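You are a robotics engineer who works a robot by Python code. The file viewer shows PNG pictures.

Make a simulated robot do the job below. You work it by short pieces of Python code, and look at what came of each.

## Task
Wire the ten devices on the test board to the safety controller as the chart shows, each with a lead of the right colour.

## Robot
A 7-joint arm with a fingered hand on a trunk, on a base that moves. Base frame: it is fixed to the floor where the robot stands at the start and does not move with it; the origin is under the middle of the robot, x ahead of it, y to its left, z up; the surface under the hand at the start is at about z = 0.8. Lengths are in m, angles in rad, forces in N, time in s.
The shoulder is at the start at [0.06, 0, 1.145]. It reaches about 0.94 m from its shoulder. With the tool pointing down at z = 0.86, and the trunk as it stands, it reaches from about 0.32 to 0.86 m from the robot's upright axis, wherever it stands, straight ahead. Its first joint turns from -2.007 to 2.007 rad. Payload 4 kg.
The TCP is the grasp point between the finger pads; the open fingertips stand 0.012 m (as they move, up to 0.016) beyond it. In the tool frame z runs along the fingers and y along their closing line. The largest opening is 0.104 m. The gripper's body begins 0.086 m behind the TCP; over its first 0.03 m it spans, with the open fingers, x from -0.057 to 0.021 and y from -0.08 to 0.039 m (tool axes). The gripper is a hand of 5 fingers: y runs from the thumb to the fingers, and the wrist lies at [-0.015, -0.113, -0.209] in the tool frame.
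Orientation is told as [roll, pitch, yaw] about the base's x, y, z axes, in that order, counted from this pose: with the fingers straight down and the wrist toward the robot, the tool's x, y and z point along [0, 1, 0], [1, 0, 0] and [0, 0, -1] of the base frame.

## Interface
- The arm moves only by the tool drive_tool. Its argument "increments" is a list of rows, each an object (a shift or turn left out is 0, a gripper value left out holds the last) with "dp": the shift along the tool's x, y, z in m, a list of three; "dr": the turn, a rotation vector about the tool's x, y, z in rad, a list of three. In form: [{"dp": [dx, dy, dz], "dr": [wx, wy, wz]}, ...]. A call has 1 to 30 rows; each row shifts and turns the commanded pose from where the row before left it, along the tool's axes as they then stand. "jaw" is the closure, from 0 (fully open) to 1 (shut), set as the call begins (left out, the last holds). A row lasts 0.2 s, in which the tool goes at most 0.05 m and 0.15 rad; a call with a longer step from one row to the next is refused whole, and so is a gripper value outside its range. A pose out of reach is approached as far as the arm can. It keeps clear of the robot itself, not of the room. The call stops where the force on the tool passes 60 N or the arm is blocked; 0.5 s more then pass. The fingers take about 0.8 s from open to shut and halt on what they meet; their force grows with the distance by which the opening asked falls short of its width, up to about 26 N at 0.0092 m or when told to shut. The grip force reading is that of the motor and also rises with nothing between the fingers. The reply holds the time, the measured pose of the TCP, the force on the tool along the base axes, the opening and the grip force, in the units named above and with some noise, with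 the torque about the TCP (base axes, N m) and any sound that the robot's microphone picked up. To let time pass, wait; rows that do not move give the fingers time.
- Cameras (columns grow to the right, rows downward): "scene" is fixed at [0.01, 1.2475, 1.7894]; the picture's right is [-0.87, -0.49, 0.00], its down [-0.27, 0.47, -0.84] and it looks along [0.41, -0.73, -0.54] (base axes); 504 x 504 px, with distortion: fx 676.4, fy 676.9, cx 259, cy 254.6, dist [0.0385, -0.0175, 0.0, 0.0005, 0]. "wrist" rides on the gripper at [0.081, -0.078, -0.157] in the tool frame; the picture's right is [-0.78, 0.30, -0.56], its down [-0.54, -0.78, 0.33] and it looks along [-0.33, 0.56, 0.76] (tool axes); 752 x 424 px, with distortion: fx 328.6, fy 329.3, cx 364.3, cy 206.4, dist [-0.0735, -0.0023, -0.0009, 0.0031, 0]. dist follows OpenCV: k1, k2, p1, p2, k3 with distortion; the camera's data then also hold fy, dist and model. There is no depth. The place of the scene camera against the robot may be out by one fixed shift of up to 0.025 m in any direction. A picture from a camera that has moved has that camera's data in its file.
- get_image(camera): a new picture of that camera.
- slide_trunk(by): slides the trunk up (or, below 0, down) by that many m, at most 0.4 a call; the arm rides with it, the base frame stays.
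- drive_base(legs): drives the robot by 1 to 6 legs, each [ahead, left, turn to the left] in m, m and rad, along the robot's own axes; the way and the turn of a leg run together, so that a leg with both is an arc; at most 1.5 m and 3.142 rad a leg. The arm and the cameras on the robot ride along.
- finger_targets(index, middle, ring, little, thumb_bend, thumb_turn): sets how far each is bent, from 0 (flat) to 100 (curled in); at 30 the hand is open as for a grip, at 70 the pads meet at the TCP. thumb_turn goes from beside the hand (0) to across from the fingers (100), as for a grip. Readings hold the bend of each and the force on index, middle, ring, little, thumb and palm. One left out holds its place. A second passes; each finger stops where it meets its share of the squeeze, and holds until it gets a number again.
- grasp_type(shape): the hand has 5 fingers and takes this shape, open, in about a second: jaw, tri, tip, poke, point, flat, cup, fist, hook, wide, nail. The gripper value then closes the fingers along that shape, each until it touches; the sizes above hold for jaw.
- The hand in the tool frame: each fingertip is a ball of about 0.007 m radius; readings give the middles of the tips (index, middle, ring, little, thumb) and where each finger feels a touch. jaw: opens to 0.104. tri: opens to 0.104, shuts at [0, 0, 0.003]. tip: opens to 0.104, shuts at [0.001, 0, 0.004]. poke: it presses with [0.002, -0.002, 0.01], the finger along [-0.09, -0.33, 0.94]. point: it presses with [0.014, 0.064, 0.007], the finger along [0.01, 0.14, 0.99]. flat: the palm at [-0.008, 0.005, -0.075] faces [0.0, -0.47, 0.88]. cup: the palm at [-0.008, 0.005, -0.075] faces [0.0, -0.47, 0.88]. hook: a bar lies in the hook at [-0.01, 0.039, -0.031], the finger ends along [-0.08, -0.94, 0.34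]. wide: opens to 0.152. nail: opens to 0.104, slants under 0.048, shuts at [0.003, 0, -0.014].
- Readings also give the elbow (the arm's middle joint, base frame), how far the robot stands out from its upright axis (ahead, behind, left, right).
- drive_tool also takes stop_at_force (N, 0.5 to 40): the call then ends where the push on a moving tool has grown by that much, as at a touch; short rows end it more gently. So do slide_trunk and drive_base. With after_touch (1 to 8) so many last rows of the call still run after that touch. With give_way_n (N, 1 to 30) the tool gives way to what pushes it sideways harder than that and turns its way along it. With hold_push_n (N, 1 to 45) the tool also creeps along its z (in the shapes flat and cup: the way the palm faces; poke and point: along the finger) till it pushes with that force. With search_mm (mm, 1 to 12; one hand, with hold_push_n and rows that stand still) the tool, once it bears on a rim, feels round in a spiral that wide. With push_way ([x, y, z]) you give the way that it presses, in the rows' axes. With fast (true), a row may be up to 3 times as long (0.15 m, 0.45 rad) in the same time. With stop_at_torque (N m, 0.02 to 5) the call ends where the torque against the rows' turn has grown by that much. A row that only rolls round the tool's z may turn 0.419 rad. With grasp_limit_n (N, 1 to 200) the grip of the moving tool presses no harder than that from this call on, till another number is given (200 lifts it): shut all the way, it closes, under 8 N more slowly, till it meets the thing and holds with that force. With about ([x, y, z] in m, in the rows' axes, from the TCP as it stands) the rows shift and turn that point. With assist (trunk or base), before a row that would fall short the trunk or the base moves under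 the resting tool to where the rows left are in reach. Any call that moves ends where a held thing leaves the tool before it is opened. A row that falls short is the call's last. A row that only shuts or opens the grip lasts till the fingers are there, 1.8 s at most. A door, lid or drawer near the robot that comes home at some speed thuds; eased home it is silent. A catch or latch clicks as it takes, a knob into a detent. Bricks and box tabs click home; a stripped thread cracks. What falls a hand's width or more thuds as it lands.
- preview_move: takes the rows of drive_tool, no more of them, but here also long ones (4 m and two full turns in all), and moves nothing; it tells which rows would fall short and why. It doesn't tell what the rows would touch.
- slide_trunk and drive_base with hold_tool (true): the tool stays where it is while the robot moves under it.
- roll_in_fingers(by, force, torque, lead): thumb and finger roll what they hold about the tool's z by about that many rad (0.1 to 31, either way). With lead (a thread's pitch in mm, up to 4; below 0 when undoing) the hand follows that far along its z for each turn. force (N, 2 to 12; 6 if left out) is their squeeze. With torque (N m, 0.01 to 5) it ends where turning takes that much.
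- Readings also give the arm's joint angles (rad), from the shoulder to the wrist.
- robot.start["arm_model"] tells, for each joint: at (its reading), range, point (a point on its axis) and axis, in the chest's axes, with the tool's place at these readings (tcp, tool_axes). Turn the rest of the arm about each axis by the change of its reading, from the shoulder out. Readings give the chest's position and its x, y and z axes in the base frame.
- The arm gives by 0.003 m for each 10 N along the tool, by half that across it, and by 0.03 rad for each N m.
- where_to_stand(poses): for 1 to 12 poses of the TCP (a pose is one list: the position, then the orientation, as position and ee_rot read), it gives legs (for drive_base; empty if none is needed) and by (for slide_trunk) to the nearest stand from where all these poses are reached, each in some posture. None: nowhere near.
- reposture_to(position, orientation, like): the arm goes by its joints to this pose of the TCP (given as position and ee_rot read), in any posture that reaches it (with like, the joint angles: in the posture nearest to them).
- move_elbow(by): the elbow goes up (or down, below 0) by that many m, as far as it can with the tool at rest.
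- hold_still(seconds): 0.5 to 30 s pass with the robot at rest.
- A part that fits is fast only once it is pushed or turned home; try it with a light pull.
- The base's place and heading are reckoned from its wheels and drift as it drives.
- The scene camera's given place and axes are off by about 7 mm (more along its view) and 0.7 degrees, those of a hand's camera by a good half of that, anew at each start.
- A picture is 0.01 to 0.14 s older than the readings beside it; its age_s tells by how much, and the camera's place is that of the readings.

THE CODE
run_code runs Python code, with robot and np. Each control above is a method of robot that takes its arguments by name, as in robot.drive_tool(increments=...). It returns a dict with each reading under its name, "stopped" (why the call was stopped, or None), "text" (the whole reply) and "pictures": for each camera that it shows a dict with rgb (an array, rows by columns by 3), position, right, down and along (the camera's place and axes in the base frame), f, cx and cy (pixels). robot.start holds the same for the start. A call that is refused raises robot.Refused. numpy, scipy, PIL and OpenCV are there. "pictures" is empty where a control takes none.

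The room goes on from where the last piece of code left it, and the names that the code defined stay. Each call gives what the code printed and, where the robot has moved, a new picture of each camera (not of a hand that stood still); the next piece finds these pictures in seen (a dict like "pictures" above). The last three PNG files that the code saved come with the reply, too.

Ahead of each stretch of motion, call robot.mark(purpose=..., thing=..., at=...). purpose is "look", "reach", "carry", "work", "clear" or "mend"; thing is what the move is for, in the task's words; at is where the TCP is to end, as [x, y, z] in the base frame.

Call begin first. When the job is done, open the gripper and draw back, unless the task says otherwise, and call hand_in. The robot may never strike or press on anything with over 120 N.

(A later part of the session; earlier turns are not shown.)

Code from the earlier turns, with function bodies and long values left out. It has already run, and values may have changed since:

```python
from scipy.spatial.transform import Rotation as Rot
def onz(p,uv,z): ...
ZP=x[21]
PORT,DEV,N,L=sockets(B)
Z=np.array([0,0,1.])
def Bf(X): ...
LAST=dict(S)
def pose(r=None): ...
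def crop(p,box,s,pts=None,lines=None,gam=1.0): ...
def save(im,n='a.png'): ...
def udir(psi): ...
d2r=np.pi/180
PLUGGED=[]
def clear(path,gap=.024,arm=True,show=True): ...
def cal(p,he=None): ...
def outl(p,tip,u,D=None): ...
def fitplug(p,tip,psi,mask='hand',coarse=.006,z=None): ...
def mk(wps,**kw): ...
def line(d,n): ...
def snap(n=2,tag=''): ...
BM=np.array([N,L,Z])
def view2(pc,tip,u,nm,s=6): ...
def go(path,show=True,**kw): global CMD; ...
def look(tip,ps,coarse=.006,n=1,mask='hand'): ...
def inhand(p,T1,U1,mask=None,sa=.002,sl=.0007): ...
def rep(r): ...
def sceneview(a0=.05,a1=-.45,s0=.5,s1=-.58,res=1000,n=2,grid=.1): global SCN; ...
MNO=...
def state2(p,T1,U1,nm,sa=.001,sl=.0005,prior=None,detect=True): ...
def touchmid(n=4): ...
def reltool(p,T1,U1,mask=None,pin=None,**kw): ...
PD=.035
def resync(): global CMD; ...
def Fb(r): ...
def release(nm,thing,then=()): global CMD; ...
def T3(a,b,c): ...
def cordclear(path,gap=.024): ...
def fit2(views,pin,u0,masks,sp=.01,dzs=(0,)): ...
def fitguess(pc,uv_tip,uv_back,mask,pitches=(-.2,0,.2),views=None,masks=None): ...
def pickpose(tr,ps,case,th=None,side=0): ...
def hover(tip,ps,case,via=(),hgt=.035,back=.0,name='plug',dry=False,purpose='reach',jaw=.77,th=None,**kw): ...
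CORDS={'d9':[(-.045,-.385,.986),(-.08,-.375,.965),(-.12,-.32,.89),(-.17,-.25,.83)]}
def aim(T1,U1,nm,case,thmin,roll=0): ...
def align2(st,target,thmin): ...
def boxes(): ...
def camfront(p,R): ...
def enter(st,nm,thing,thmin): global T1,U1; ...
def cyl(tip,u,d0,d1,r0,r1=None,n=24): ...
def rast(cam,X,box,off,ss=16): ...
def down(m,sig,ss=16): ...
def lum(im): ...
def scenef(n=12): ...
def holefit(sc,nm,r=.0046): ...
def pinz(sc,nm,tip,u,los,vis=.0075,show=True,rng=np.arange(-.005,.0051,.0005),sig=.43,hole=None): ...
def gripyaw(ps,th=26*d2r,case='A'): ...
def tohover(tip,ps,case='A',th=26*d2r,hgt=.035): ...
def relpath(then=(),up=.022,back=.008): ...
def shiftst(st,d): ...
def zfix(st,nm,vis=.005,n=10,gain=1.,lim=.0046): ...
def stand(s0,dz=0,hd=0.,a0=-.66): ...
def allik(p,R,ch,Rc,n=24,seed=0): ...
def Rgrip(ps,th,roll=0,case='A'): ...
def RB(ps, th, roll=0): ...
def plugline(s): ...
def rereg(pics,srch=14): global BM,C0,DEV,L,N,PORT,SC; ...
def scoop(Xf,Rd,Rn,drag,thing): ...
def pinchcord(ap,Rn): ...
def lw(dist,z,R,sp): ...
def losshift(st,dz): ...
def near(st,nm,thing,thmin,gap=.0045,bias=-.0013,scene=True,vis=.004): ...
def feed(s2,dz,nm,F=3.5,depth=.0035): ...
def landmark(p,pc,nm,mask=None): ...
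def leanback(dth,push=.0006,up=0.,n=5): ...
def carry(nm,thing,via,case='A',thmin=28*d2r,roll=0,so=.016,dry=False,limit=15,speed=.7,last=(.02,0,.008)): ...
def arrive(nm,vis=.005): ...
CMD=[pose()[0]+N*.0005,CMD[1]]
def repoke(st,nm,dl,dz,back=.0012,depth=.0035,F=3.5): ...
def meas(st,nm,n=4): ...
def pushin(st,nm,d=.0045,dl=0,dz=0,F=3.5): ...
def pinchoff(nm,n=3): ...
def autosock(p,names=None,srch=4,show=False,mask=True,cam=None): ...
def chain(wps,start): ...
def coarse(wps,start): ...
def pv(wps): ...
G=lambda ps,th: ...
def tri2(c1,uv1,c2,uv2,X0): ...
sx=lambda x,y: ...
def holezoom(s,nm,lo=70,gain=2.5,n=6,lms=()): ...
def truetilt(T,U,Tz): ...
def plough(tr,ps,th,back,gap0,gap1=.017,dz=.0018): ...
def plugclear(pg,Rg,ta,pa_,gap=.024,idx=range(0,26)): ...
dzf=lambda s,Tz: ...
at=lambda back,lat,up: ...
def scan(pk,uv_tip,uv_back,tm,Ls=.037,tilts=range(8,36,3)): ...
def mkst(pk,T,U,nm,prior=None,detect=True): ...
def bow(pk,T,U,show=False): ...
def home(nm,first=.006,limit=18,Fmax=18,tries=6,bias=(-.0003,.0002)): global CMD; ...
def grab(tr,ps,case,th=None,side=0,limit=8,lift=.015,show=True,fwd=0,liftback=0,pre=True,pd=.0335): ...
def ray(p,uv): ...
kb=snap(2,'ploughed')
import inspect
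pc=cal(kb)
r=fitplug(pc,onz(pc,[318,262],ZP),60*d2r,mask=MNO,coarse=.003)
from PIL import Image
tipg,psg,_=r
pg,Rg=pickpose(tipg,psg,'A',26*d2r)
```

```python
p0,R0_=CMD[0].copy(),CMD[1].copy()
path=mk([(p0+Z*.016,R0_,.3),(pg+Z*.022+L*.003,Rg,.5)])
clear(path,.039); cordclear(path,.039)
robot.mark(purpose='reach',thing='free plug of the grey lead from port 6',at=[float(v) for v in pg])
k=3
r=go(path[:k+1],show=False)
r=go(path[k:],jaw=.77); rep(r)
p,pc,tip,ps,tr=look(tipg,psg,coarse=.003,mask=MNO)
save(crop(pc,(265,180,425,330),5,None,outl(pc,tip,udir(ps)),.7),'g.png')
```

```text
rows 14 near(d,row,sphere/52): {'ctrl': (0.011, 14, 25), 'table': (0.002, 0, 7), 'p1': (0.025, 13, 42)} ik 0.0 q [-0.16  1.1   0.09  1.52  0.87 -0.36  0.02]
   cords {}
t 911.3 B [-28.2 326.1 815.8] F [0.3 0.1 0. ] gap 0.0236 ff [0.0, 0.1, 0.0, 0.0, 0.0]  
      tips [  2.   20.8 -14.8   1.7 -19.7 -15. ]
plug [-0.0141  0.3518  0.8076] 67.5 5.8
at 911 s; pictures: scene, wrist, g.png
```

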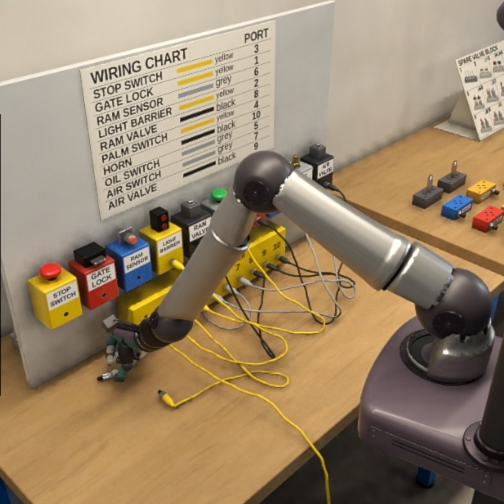

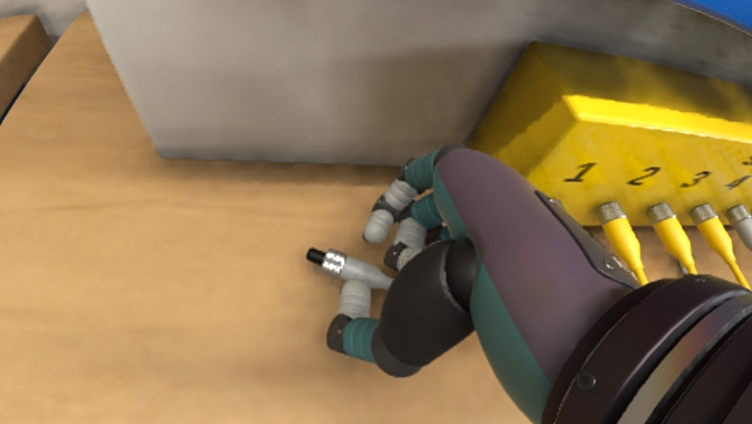

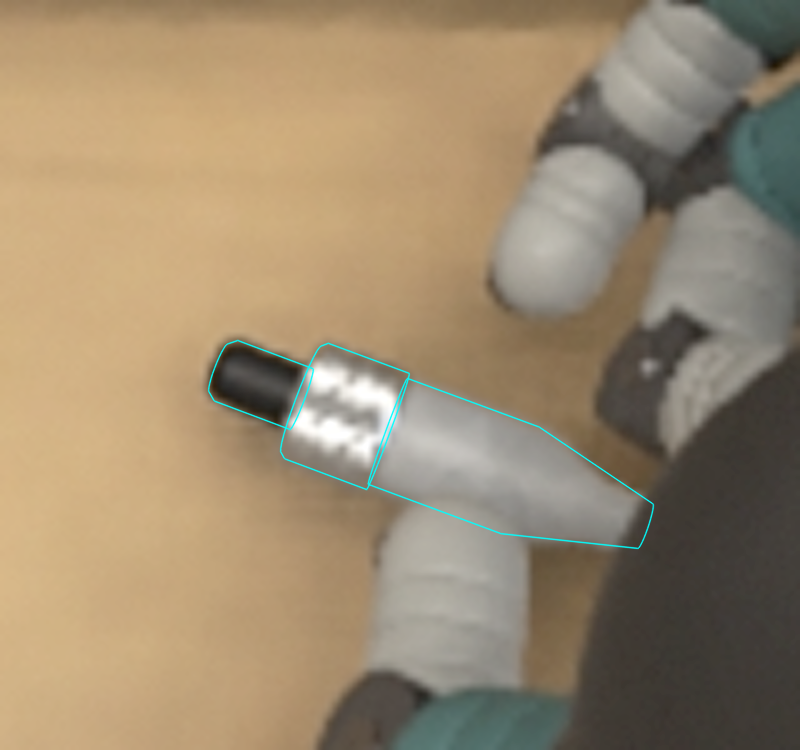

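```python
print(Bf(tr))
pg,Rg=pickpose(tr,ps,'A',26*d2r); clear([(pg+Z*.01,Rg),(pg,Rg)],.024)
T1,U1=grab(tr,ps,'A',th=26*d2r); print(T1,U1)
```

```text
[-0.0141  0.3518  0.8076]
rows 1 near(d,row,sphere/52): {'ctrl': (0.007, 0, 25), 'table': (-0.001, 1, 7), 'p1': (0.015, 1, 42)} ik 0.0 q [-0.16  1.17  0.08  1.49  0.79 -0.38  0.1 ]
t 917.5 B [-25.7 324.9 793.8] F [-0.  -0.6  1.2] gap 0.0246 ff [0.4, 0.0, 0.0, 0.0, 0.0]  touch [(0, [-3.0, 20.6, -8.0])] STOP stopped in row 5: the force on the tool changed by as much as was aske
   before [ 0.6 -1.4  5.4] ball heights [806.7 808.5] err [-0.1  0.9  0.2]
t 918.8 B [-25.9 325.2 793.7] F [-0.   0.1  0.3] gap 0.0092 ff [7.3, 0.0, 0.0, 0.0, 7.2]  touch [(0, [3.0, 6.1, -13.2]), (4, [3.2, -9.5, -15.7])] 
      tips [  2.9  11.  -12.8   2.6 -14.2 -15.4]
t 920.1 B [-26.  325.1 809.2] F [0.1 0.4 0. ] gap 0.0079 ff [11.0, 0.1, 0.0, 0.0, 11.2]  touch [(0, [3.6, 6.3, -12.6]), (4, [3.6, -8.2, -14.6])] 
      tips [  4.1  10.4 -13.4   2.6 -14.2 -15.4]
in hand: pin [  0.6  -1.4 -15.4] yaw -4.9 tilt 23.8 rms 6.3
   fit [32.5 -4.4 -1.3] grip 31.9 expected Tz 0.5
[ 0.0319 -0.0036  0.0005] [ 0.8889 -0.0583  0.4543]
at 920 s; pictures: scene, wrist, g.png
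```

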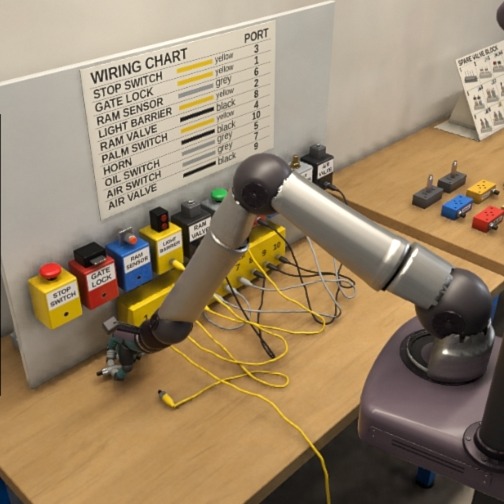

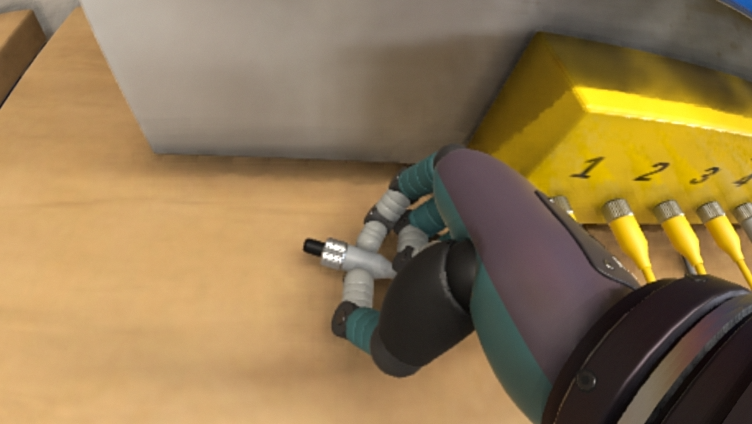

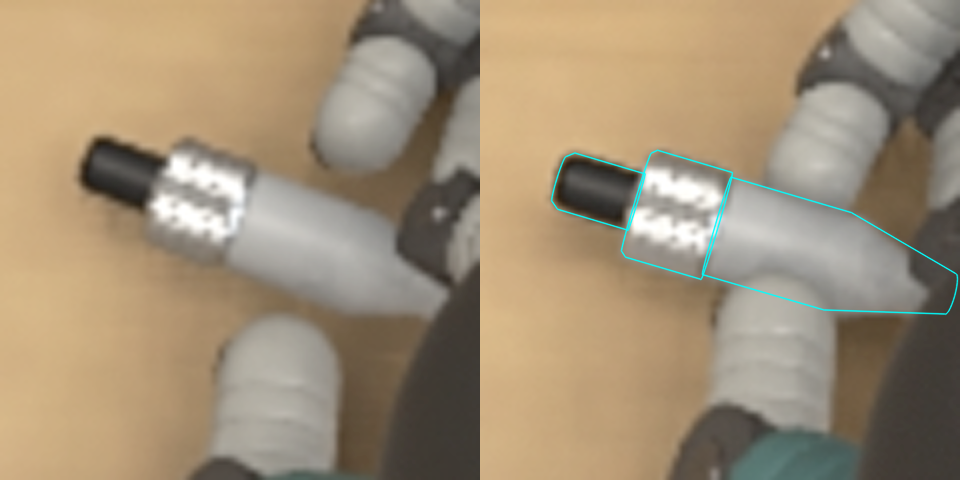

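```python
via=[(-.065,.335,.85,.15),(-.11,.30,.94,.6),(-.11,.225,1.015,1.)]
path=carry('d2','grey lead of port 6 to RAM SENSOR',via,thmin=26*d2r,roll=0,last=(.02,0,.01),dry=True)
for f in [arrive]: pass
save(sceneview(n=4),'t.png')
```

```text
rows 22 near(d,row,sphere/52): {'ctrl': (0.009, 0, 31), 'dev': (0.014, 22, 0), 'table': (0.014, 0, 7), 'p1': (0.022, 0, 42)} ik 0.0 q [-0.14  0.93  0.23  1.28  2.1  -1.25 -0.3 ]
   cords {}
preview: every row is in reach
fingertips at the last pose, as now bent (base frame): [[0.732, 0.375, 0.987], [0.705, 0.397, 1.022], [0.689, 0.404, 1.021], [0.677, 0.409, 1.02], [0.738, 0.399, 0.988]]
at 922 s; pictures: scene, wrist, t.png
```

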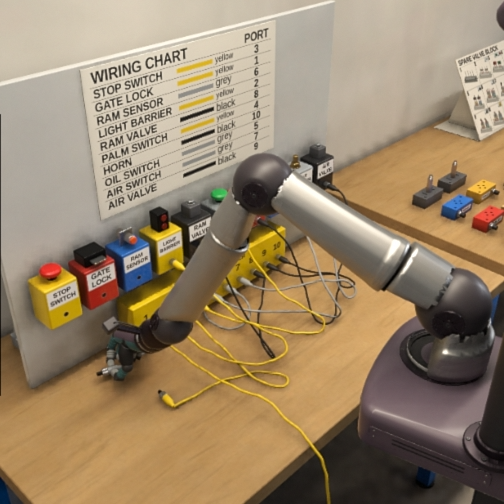

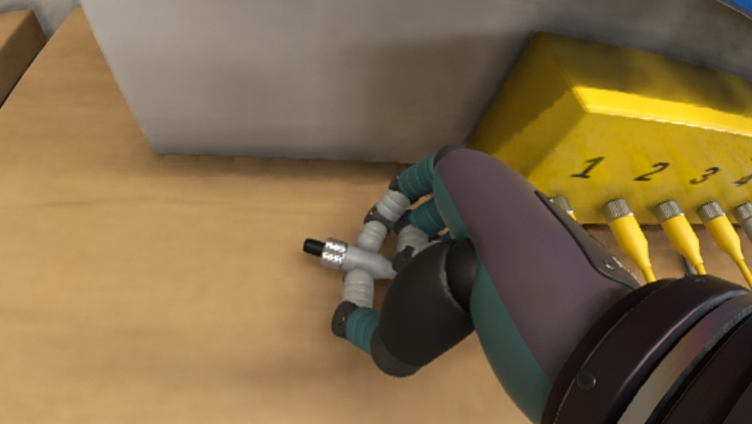

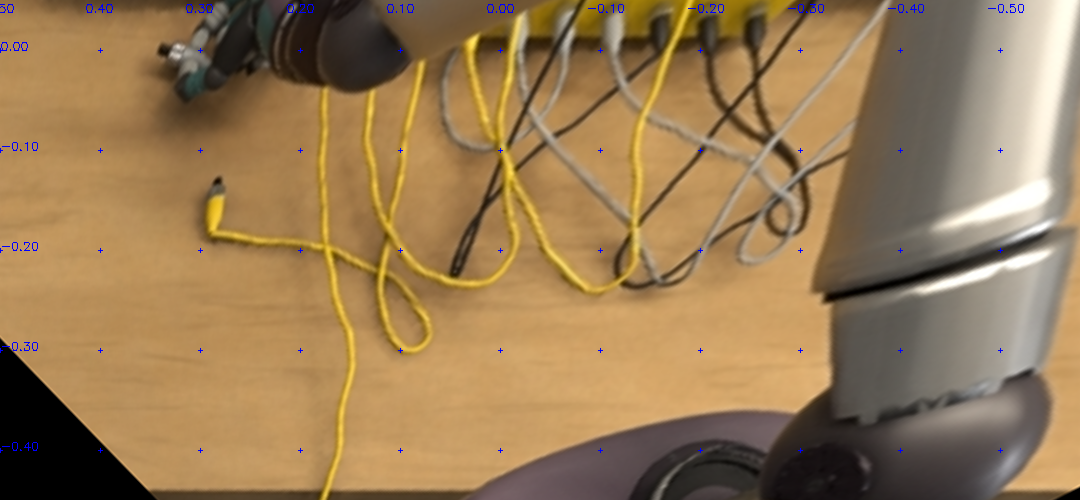

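```python
TH2='grey lead of port 6 to RAM SENSOR'
r=carry('d2',TH2,via,thmin=26*d2r,roll=0,last=(.02,0,.01))
st,s1=arrive('d2')
pp,q=holezoom(st,'d2',lo=20,gain=2.2,lms=('d3',))
```

```text
rows 22 near(d,row,sphere/52): {'ctrl': (0.009, 0, 31), 'dev': (0.014, 22, 0), 'table': (0.014, 0, 7), 'p1': (0.022, 0, 42)} ik 0.0 q [-0.14  0.93  0.23  1.28  2.1  -1.25 -0.3 ]
   cords {}
t 926.7 B [-43.6 211.3 973. ] F [0.6 0.6 0.2] gap 0.0079 ff [14.3, 0.0, 0.0, 0.0, 14.4]  touch [(0, [3.1, 6.4, -13.4]), (4, [3.0, -8.4, -15.0])] 
      tips [  2.9   9.8 -13.6   3.6 -12.8 -15.7]
    d2 channel fit [277.14 240.08] 0.93 0.95
in hand: pin [  0.6  -1.1 -15.4] yaw -4.5 tilt 23.6 rms 11.1 | tip-socket [-15.5  -1.    4. ] dir [0.998 0.017 0.065] ['d2'] cam off [ 0.5 -0.4  0.3]
scene: shift -3.3 tip-socket [-14.9  -2.5   0.7] rms [9.9 9.7 9.7 9.8]
q [277.1363 240.0752]
d3 (array([-0.0007, -0.0009, -0.0288]), np.float64(11.99156661139142))
at 927 s; pictures: scene, wrist, a.png, h.png
```

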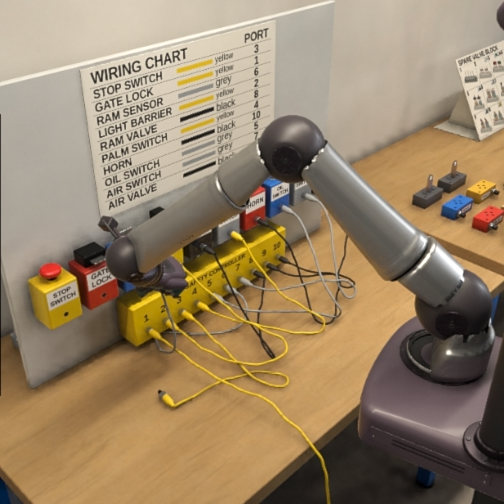

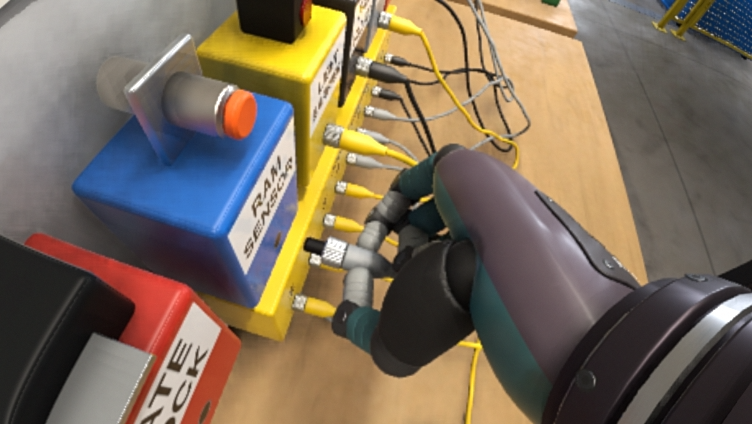

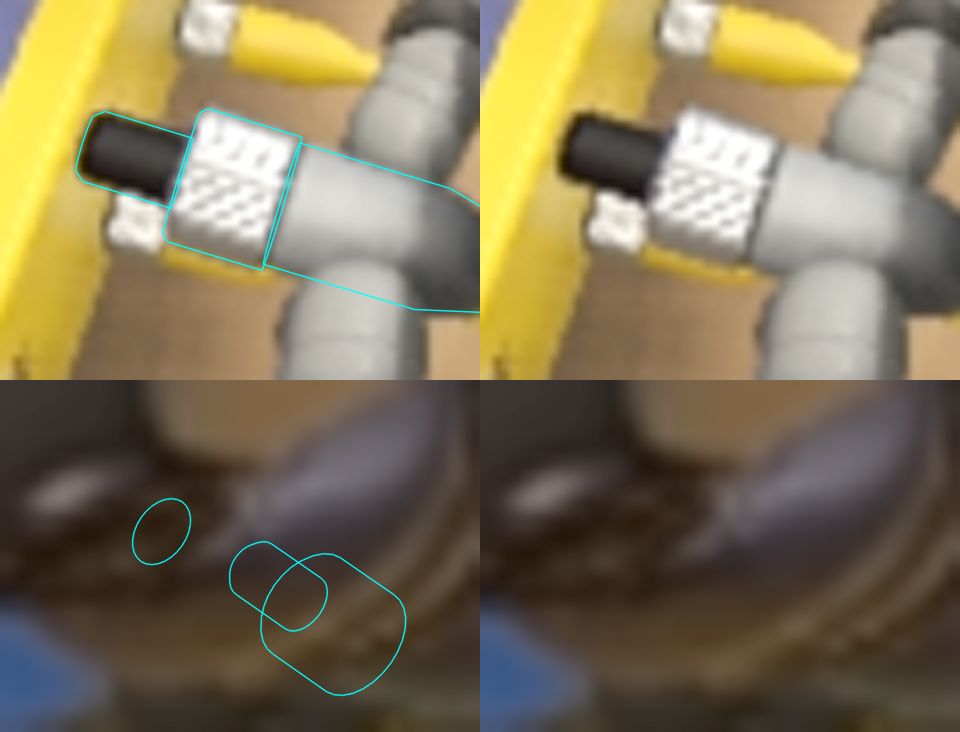

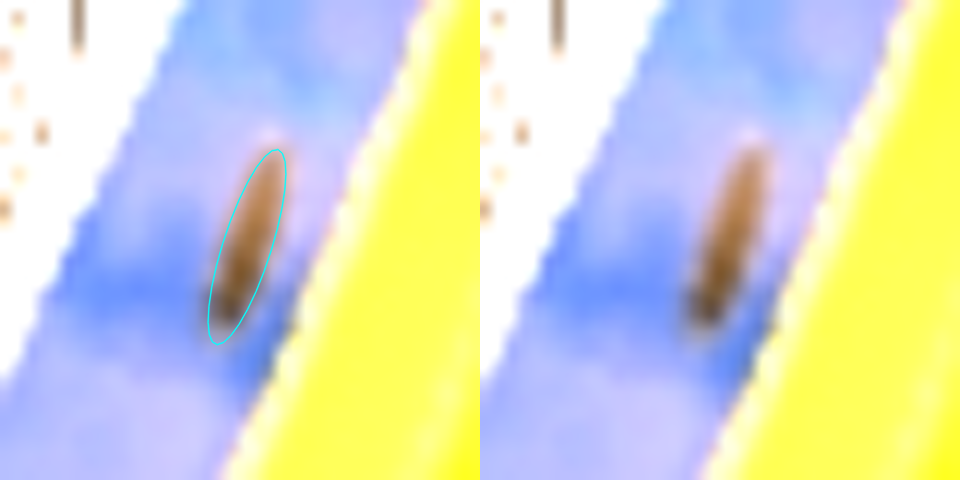

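```python
Tz=grab.Tz+.2; print(Tz, st['T'], dzf(st,Tz))
s2,s3=near(losshift(st,dzf(st,Tz)),'d2',TH2,26*d2r,bias=dzf(st,Tz))
pp,q=holezoom(s2,'d2',lo=20,gain=2.2,lms=('d3',))
```

```text
0.6737065016276482 [ 0.0326 -0.0039 -0.0014] -0.0019936164071308574
    d2 channel fit [297.17 241.48] 0.96 0.91
in hand: pin [  0.6  -1.3 -15.3] yaw -3.0 tilt 25.3 rms 11.0 | tip-socket [-4.5  0.2  1.5] dir [ 1.    -0.003  0.027] ['d2'] cam off [ 0.3 -0.4  0.2]
biased [-4.2 -0.7 -0.4] [ 0.999 -0.028 -0.03 ]
scene: shift 5.0 tip-socket [-5.   1.6  4.6] rms [8.1 7.7 7.1]
q [297.1751 241.4872]
d3 (array([-0.0009, -0.0018, -0.024 ]), np.float64(11.734490504685523))
at 928 s; pictures: scene, wrist, a.png, h.png
```

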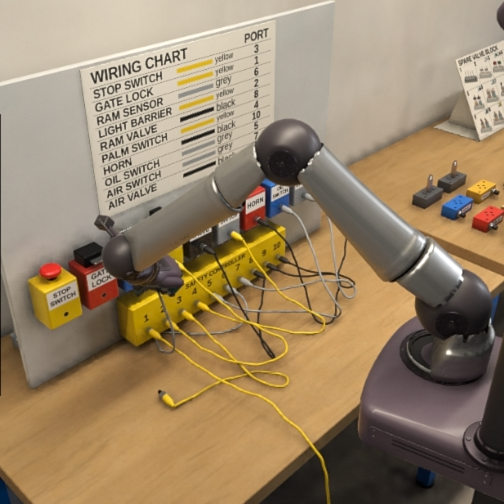

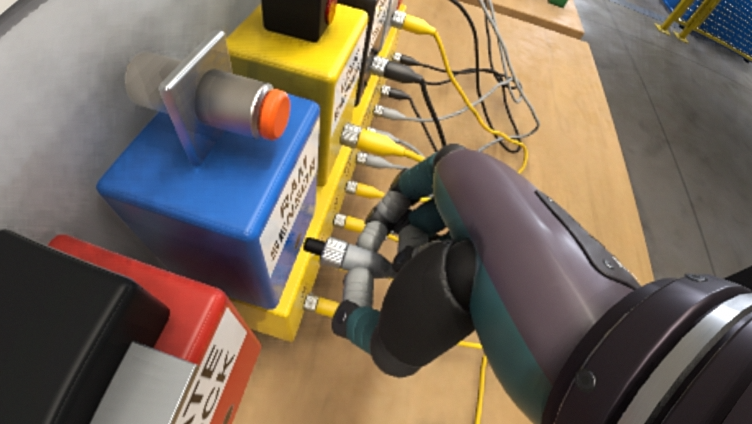

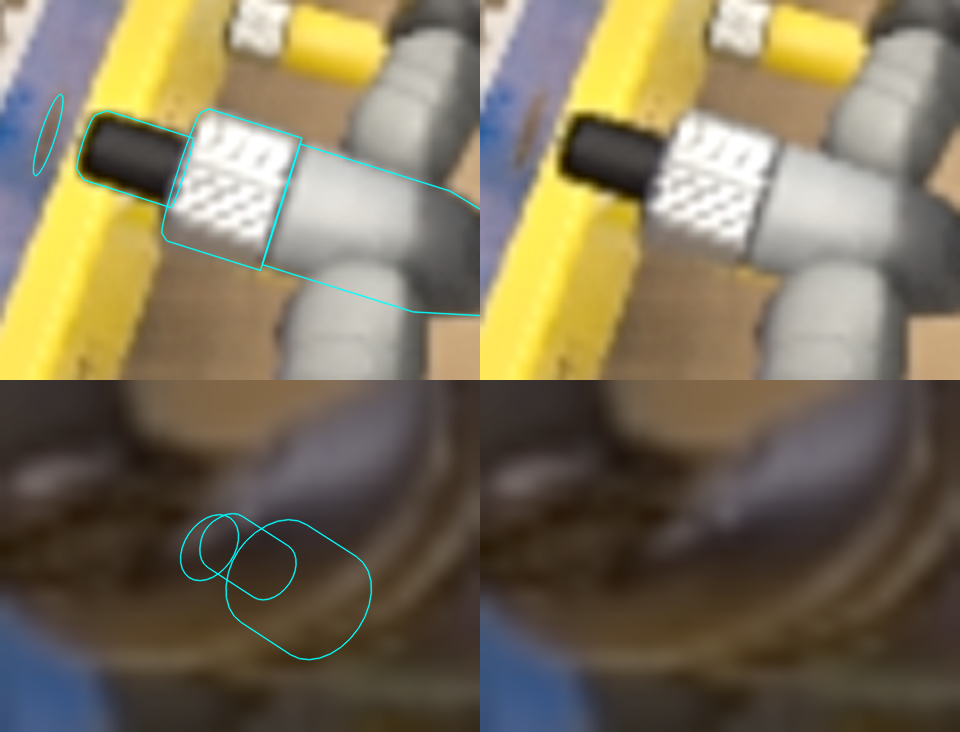

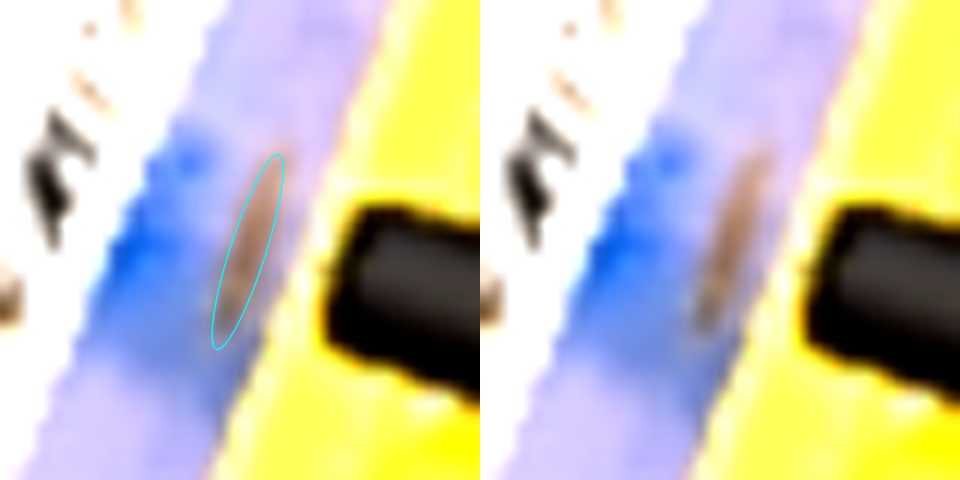

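```python
pp['obs']={'d2':q+np.array([.25,-.55])}
s2b=state2(pp,s2['T'],s2['U'],'d2',prior=s2['off'],detect=False)
r,v=feed(s2b,dzf(s2b,Tz),'d2'); print(v)
```

```text
in hand: pin [  0.6  -1.3 -15.2] yaw -2.6 tilt 26.0 rms 11.0 | tip-socket [-4.4  0.3  0.9] dir [ 1.    -0.009  0.014] ['d2'] cam off [ 0.3 -0.2  0.2]
tip-socket [-4.3  0.1  0.4]
t 930.0 B [-29.  211.9 970.8] F [-2.8  0.3  0.6] gap 0.0078 ff [15.1, 0.0, 0.1, 0.0, 15.6]  touch [(0, [3.3, 5.6, -14.4]), (4, [2.5, -7.7, -14.0])] STOP stopped in row 7: the force on the tool changed by as much as was aske
   off by [-3.7 -1.  -0. ] mm 0.003 rad q [-0.232, 0.895, 0.086, 1.335, 2.204, -1.178, -0.316]
rigid [ 1.  -2.1 -0.8]
depth 0.3  side -1.1  yaw 2.1 pitch 2.7 rms 10.3
[ 0.0003 -0.0011 -0.      0.0372  0.0475]
at 930 s; pictures: scene, wrist, a.png
```

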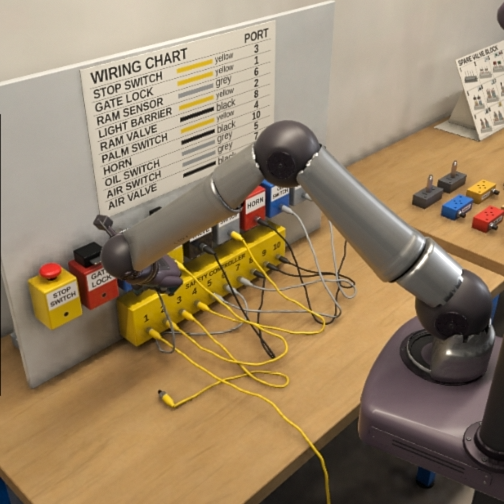

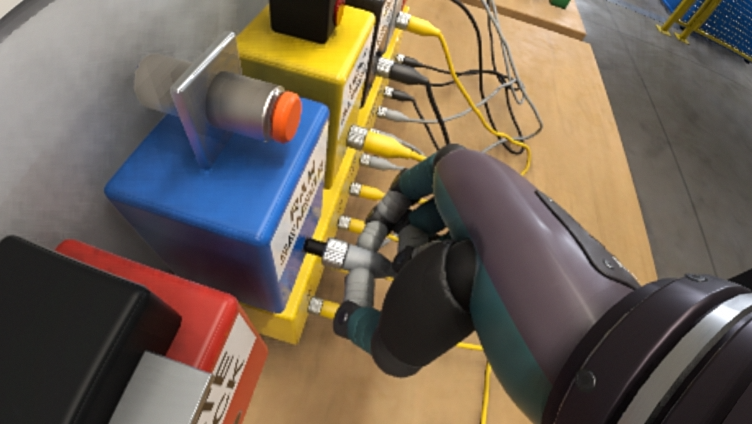

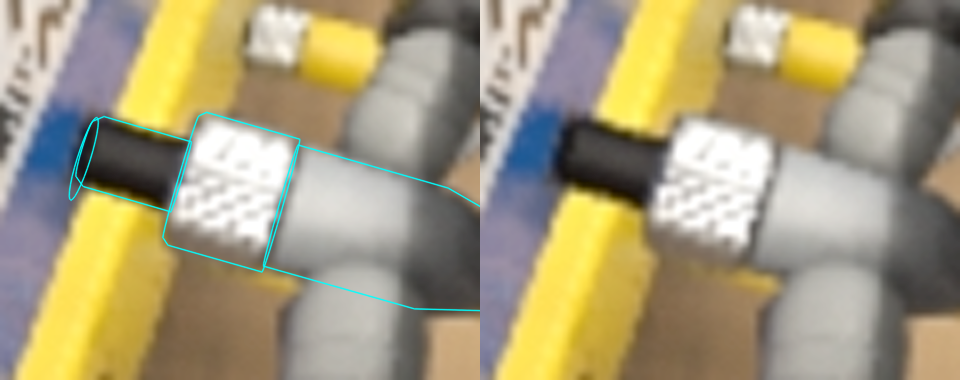

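```python
pp,q=holezoom(s2b,'d2',lo=0,gain=2.0,lms=('d3',))
```

```text
q [305.2917 246.2349]
d3 (array([ 0.0001, -0.0023, -0.0233]), np.float64(11.746726419401025))
at 930 s; pictures: h.png
```

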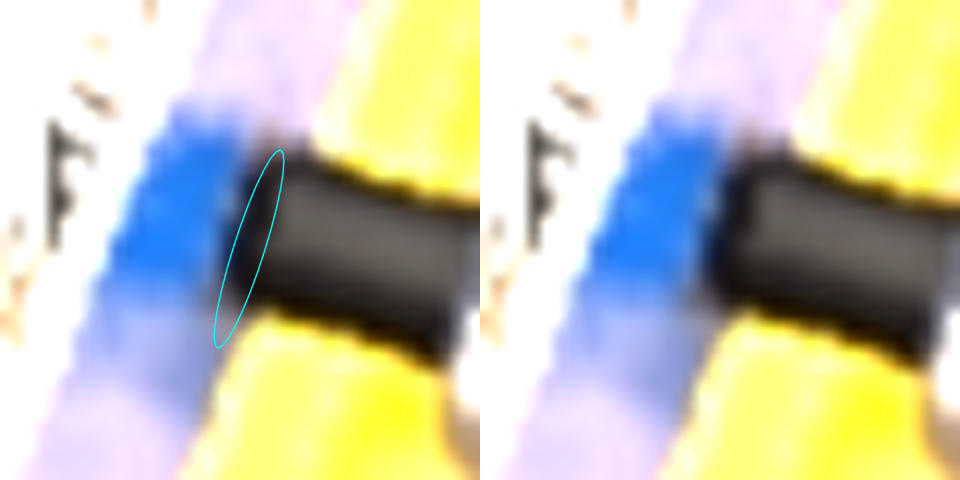

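```python
resync(); print(BM@(CMD[0]-pose()[0])*1000)
r,v=repoke(s2b,'d2',.0015,.0004); print(v)
```

```text
[0. 0. 0.]
t 932.3 B [-29.8 213.7 970.1] F [-2.  -1.1 -0.8] gap 0.008 ff [13.0, 0.0, 0.1, 0.1, 12.9]  touch [(0, [2.3, 6.1, -12.8]), (4, [1.9, -8.1, -14.8])] STOP stopped in row 4: the force on the tool changed by as much as was aske
   off by [-4.3  0.4 -1.1] mm 0.0 rad q [-0.234, 0.899, 0.089, 1.328, 2.206, -1.185, -0.316]
rigid [ 0.3  0.8 -0.9]
depth -0.3  side 2.1  yaw 1.9 pitch 3.0 rms 9.9
[-0.0003  0.0021 -0.      0.0337  0.0515]
at 932 s; pictures: scene, wrist, a.png
```

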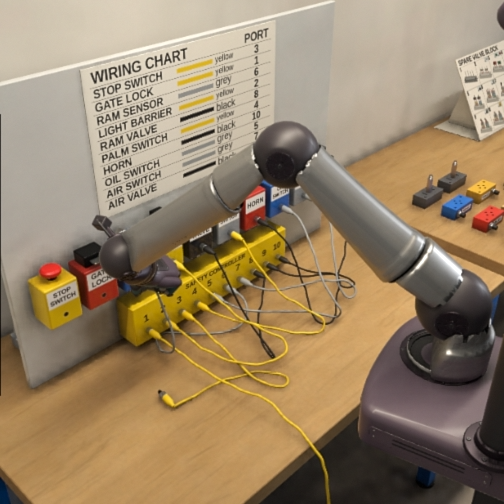

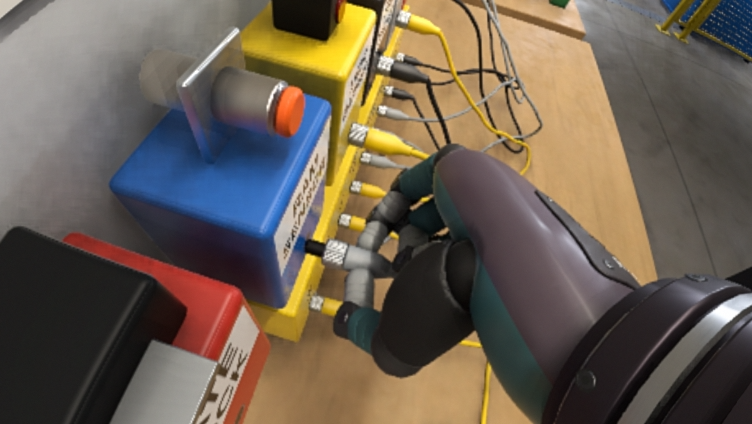

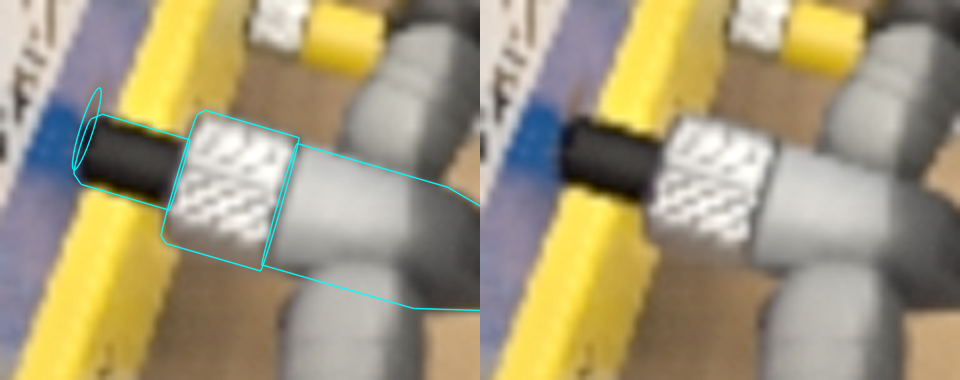

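```python
resync(); pa_=snap(6,'pos')['tcp']; print(Bf(pa_)*1000, BM@(CMD[0]-pa_)*1000)
r,v=repoke(s2b,'d2',-.0012,.0004,back=.001); print(v)
```

```text
[-28.4699 213.3026 970.6207] [-1.3157  0.4356 -0.5207]
t 934.3 B [-28.8 213.9 970.3] F [ 0.9 -0.3  0.4] gap 0.0069 ff [14.2, 0.0, 0.0, 0.0, 15.0]  touch [(0, [10.4, 4.4, -13.5]), (4, [3.1, -8.0, -12.9])] STOP stopped in row 4: the force on the tool changed by as much as was aske
   off by [-2.5  1.4 -0.2] mm 0.0 rad q [-0.23, 0.895, 0.091, 1.332, 2.204, -1.185, -0.318]
rigid [ 0.4  1.6 -1. ]
depth 2.6  side 5.4  yaw 15.2 pitch 7.1 rms 15.9
[0.0026 0.0054 0.     0.2656 0.1241]
at 934 s; pictures: scene, wrist, a.png
```

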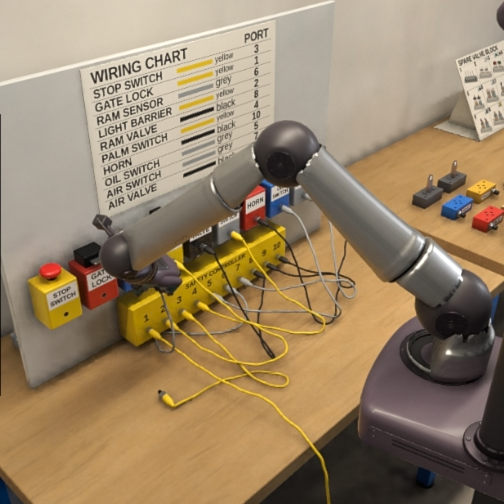

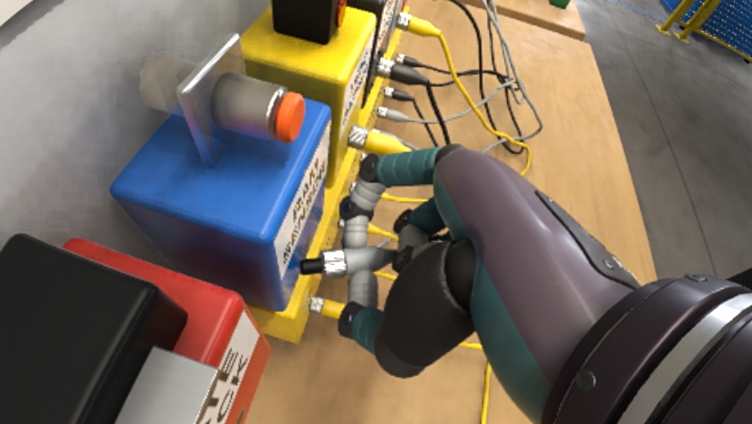

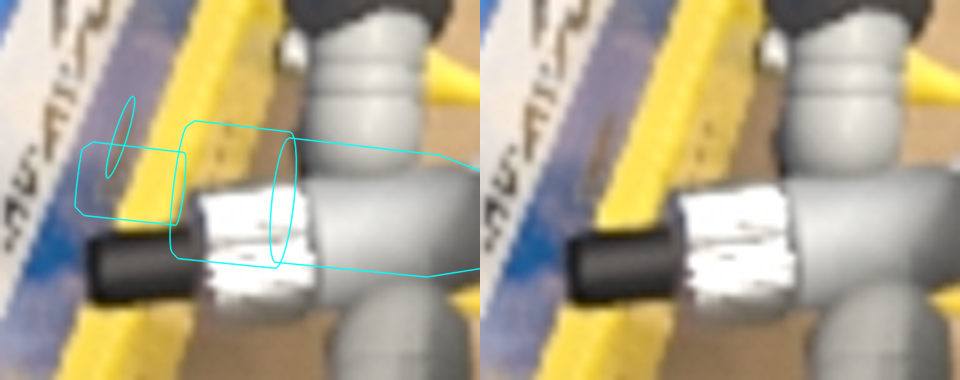

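```python
print(LAST['text'])
k=snap(3,'skew'); print(LAST['text'])
save(crop(k,(270,130,470,350),4,gam=.8),'g.png')
```

```text
t: 934.3
position: [0.7558, 0.3821, 0.9703]
ee_rot: [0.47, 0.005, -1.882]
ft_force: [0.8, -0.5, 0.4]
moment: [-0.04, 0.0, 0.03]
finger_gap: 0.0069
grip_force: 14.9
shape: nail
bend: [75.0, 100.0, 100.0, 100.0, 50.0, 100.0]
finger forces: [14.2, 0.0, 0.0, 0.0, 15.0, 0.0]
fingertips: [[0.0121, 0.009, -0.0141], [-0.0091, -0.0013, -0.0589], [-0.025, -0.0039, -0.0659], [-0.0372, -0.0059, -0.0709], [-0.0001, -0.0134, -0.0145]]
touch: [[0.0104, 0.0044, -0.0135], -, -, -, [0.0031, -0.008, -0.0129]]
joint angles: [-0.23, 0.895, 0.091, 1.332, 2.204, -1.185, -0.318]
elbow: [0.4244, 0.4305, 1.3664]
joints allow a turn about the tool's z of: [4.014, -2.618]
trunk travel left (down, up): [-0.726, 0.264]
robot x, y, heading: [0.0967, 0.3687, -0.01]
stands out: [0.675, 0.276, 0.276, 0.276]
chest position: [0.0986, 0.3694, 1.1473]
chest axes: [[1.0, -0.0052, -0.002], [0.0052, 1.0, -0.0011], [0.002, 0.0011, 1.0]]
stopped in row 4: the force on the tool changed by as much as was asked; the commanded pose now lies on the row's line, as far along as the tool got
t: 934.3
position: [0.7558, 0.3821, 0.9703]
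ee_rot: [0.47, 0.005, -1.882]
ft_force: [0.8, -0.5, 0.4]
moment: [-0.04, 0.0, 0.03]
finger_gap: 0.0069
grip_force: 14.9
shape: nail
bend: [75.0, 100.0, 100.0, 100.0, 50.0, 100.0]
finger forces: [14.2, 0.0, 0.0, 0.0, 15.0, 0.0]
fingertips: [[0.0121, 0.009, -0.0141], [-0.0091, -0.0013, -0.0589], [-0.025, -0.0039, -0.0659], [-0.0372, -0.0059, -0.0709], [-0.0001, -0.0134, -0.0145]]
touch: [[0.0104, 0.0044, -0.0135], -, -, -, [0.0031, -0.008, -0.0129]]
joint angles: [-0.23, 0.895, 0.091, 1.332, 2.204, -1.185, -0.318]
elbow: [0.4244, 0.4305, 1.3664]
joints allow a turn about the tool's z of: [4.014, -2.618]
trunk travel left (down, up): [-0.726, 0.264]
robot x, y, heading: [0.0967, 0.3687, -0.01]
stands out: [0.675, 0.276, 0.276, 0.276]
chest position: [0.0986, 0.3694, 1.1473]
chest axes: [[1.0, -0.0052, -0.002], [0.0052, 1.0, -0.0011], [0.002, 0.0011, 1.0]]
stopped in row 4: the force on the tool changed by as much as was asked; the commanded pose now lies on the row's line, as far along as the tool got
at 934 s; pictures: g.png
```

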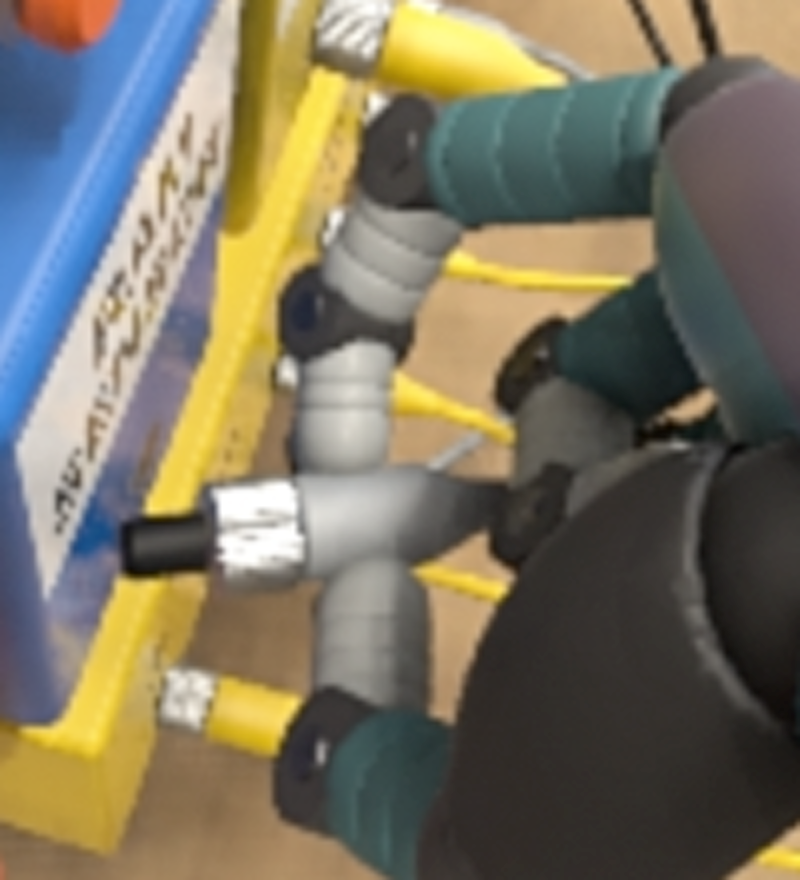

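```python
resync()
robot.mark(purpose='mend',thing='grey plug turned in the pinch',at=[float(v) for v in CMD[0]-N*.004])
r=go(line(-N*.004,3)+[(CMD[0]-N*.004,CMD[1])]*3,grasp_limit_n=7); print(r['fingertips'][0],r['fingertips'][4],r['bend'])
k=snap(2,'skew'); save(crop(k,(270,130,470,350),4,gam=.8),'g.png')
```

```text
t 935.7 B [-33.1 210.8 970.3] F [-0.4  0.1 -0.1] gap 0.0073 ff [8.1, 0.0, 0.1, 0.0, 8.1]  touch [(0, [4.1, 5.9, -12.6]), (4, [4.0, -9.0, -14.7])] 
   off by [-0.4 -3.1  0. ] mm 0.0 rad q [-0.234, 0.887, 0.091, 1.347, 2.203, -1.182, -0.309]
[0.0029, 0.0109, -0.0127] [0.0048, -0.014, -0.015] [74.0, 100.0, 100.0, 100.0, 50.0, 100.0]
at 936 s; pictures: scene, wrist, g.png
```

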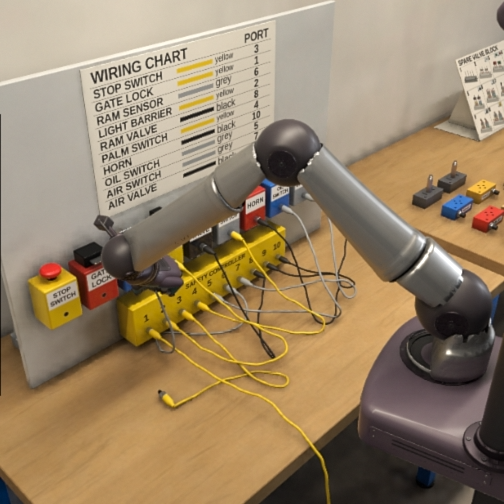

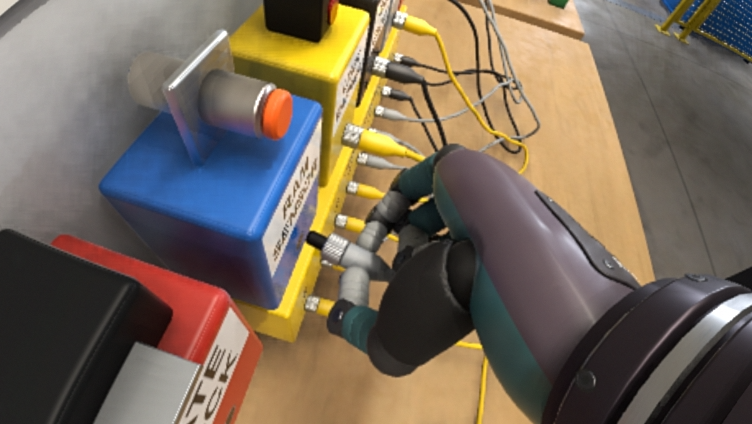

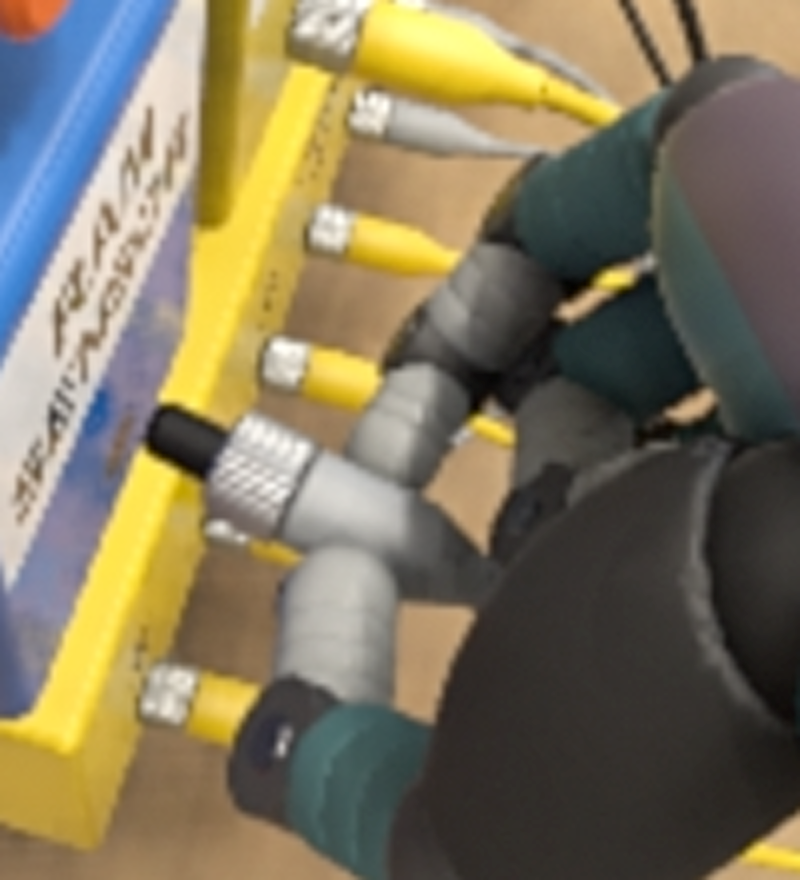

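```python
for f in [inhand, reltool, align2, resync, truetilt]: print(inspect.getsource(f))
k=snap(4,'re')
Ua=Rot.from_rotvec([0,0,0.08]).apply(s2['U']); Pn=s2['T']-s2['U']*PD+np.array([.0007,0,0]); Ta=Pn+Ua*PD
Tb,Ub=inhand(k,Ta,Ua,sa=.003)
s4=state2(k,Tb,Ub,'d2',prior=s2['off']); print(s4['T'],s4['U'])
save(view2(s4['pc'],s4['tip'],s4['u'],'d2',6),'a.png')
pp,q=holezoom(s4,'d2',lo=20,gain=2.2)
```

```text
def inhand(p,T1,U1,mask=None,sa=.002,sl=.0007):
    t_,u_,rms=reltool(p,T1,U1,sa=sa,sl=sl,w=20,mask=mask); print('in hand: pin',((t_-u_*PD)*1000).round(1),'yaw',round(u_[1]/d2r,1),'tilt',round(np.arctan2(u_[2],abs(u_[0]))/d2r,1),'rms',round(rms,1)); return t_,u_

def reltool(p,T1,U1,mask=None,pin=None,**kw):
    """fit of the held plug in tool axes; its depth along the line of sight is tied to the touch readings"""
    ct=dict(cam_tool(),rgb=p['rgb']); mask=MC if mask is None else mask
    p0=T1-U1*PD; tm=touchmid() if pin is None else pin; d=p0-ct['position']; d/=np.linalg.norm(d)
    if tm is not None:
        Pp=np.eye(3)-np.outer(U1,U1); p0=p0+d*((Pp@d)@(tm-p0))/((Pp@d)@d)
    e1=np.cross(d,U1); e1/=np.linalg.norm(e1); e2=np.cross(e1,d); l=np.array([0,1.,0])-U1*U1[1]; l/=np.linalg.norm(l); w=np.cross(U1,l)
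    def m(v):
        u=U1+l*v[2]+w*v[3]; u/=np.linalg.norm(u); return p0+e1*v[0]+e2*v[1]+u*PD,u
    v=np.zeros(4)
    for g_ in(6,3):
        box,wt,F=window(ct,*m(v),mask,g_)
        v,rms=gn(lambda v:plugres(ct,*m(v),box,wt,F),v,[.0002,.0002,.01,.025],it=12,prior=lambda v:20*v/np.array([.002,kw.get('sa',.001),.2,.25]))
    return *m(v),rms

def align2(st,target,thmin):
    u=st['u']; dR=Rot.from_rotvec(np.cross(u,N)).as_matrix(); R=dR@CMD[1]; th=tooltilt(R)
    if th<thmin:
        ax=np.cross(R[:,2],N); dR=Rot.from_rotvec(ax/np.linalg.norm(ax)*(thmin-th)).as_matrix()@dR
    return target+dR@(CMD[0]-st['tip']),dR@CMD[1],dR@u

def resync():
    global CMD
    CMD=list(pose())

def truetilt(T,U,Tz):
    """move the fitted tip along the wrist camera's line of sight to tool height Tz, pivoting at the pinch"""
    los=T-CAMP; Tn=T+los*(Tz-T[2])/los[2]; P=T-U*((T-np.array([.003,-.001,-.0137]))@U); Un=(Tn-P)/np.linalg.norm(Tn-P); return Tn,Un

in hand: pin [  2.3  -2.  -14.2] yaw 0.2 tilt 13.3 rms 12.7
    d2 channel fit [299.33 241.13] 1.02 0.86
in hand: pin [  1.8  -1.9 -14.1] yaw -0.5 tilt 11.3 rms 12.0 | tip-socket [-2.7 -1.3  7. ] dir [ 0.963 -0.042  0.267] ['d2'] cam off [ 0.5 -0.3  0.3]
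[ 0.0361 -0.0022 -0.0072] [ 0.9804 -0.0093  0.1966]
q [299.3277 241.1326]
at 936 s; pictures: a.png, h.png
```

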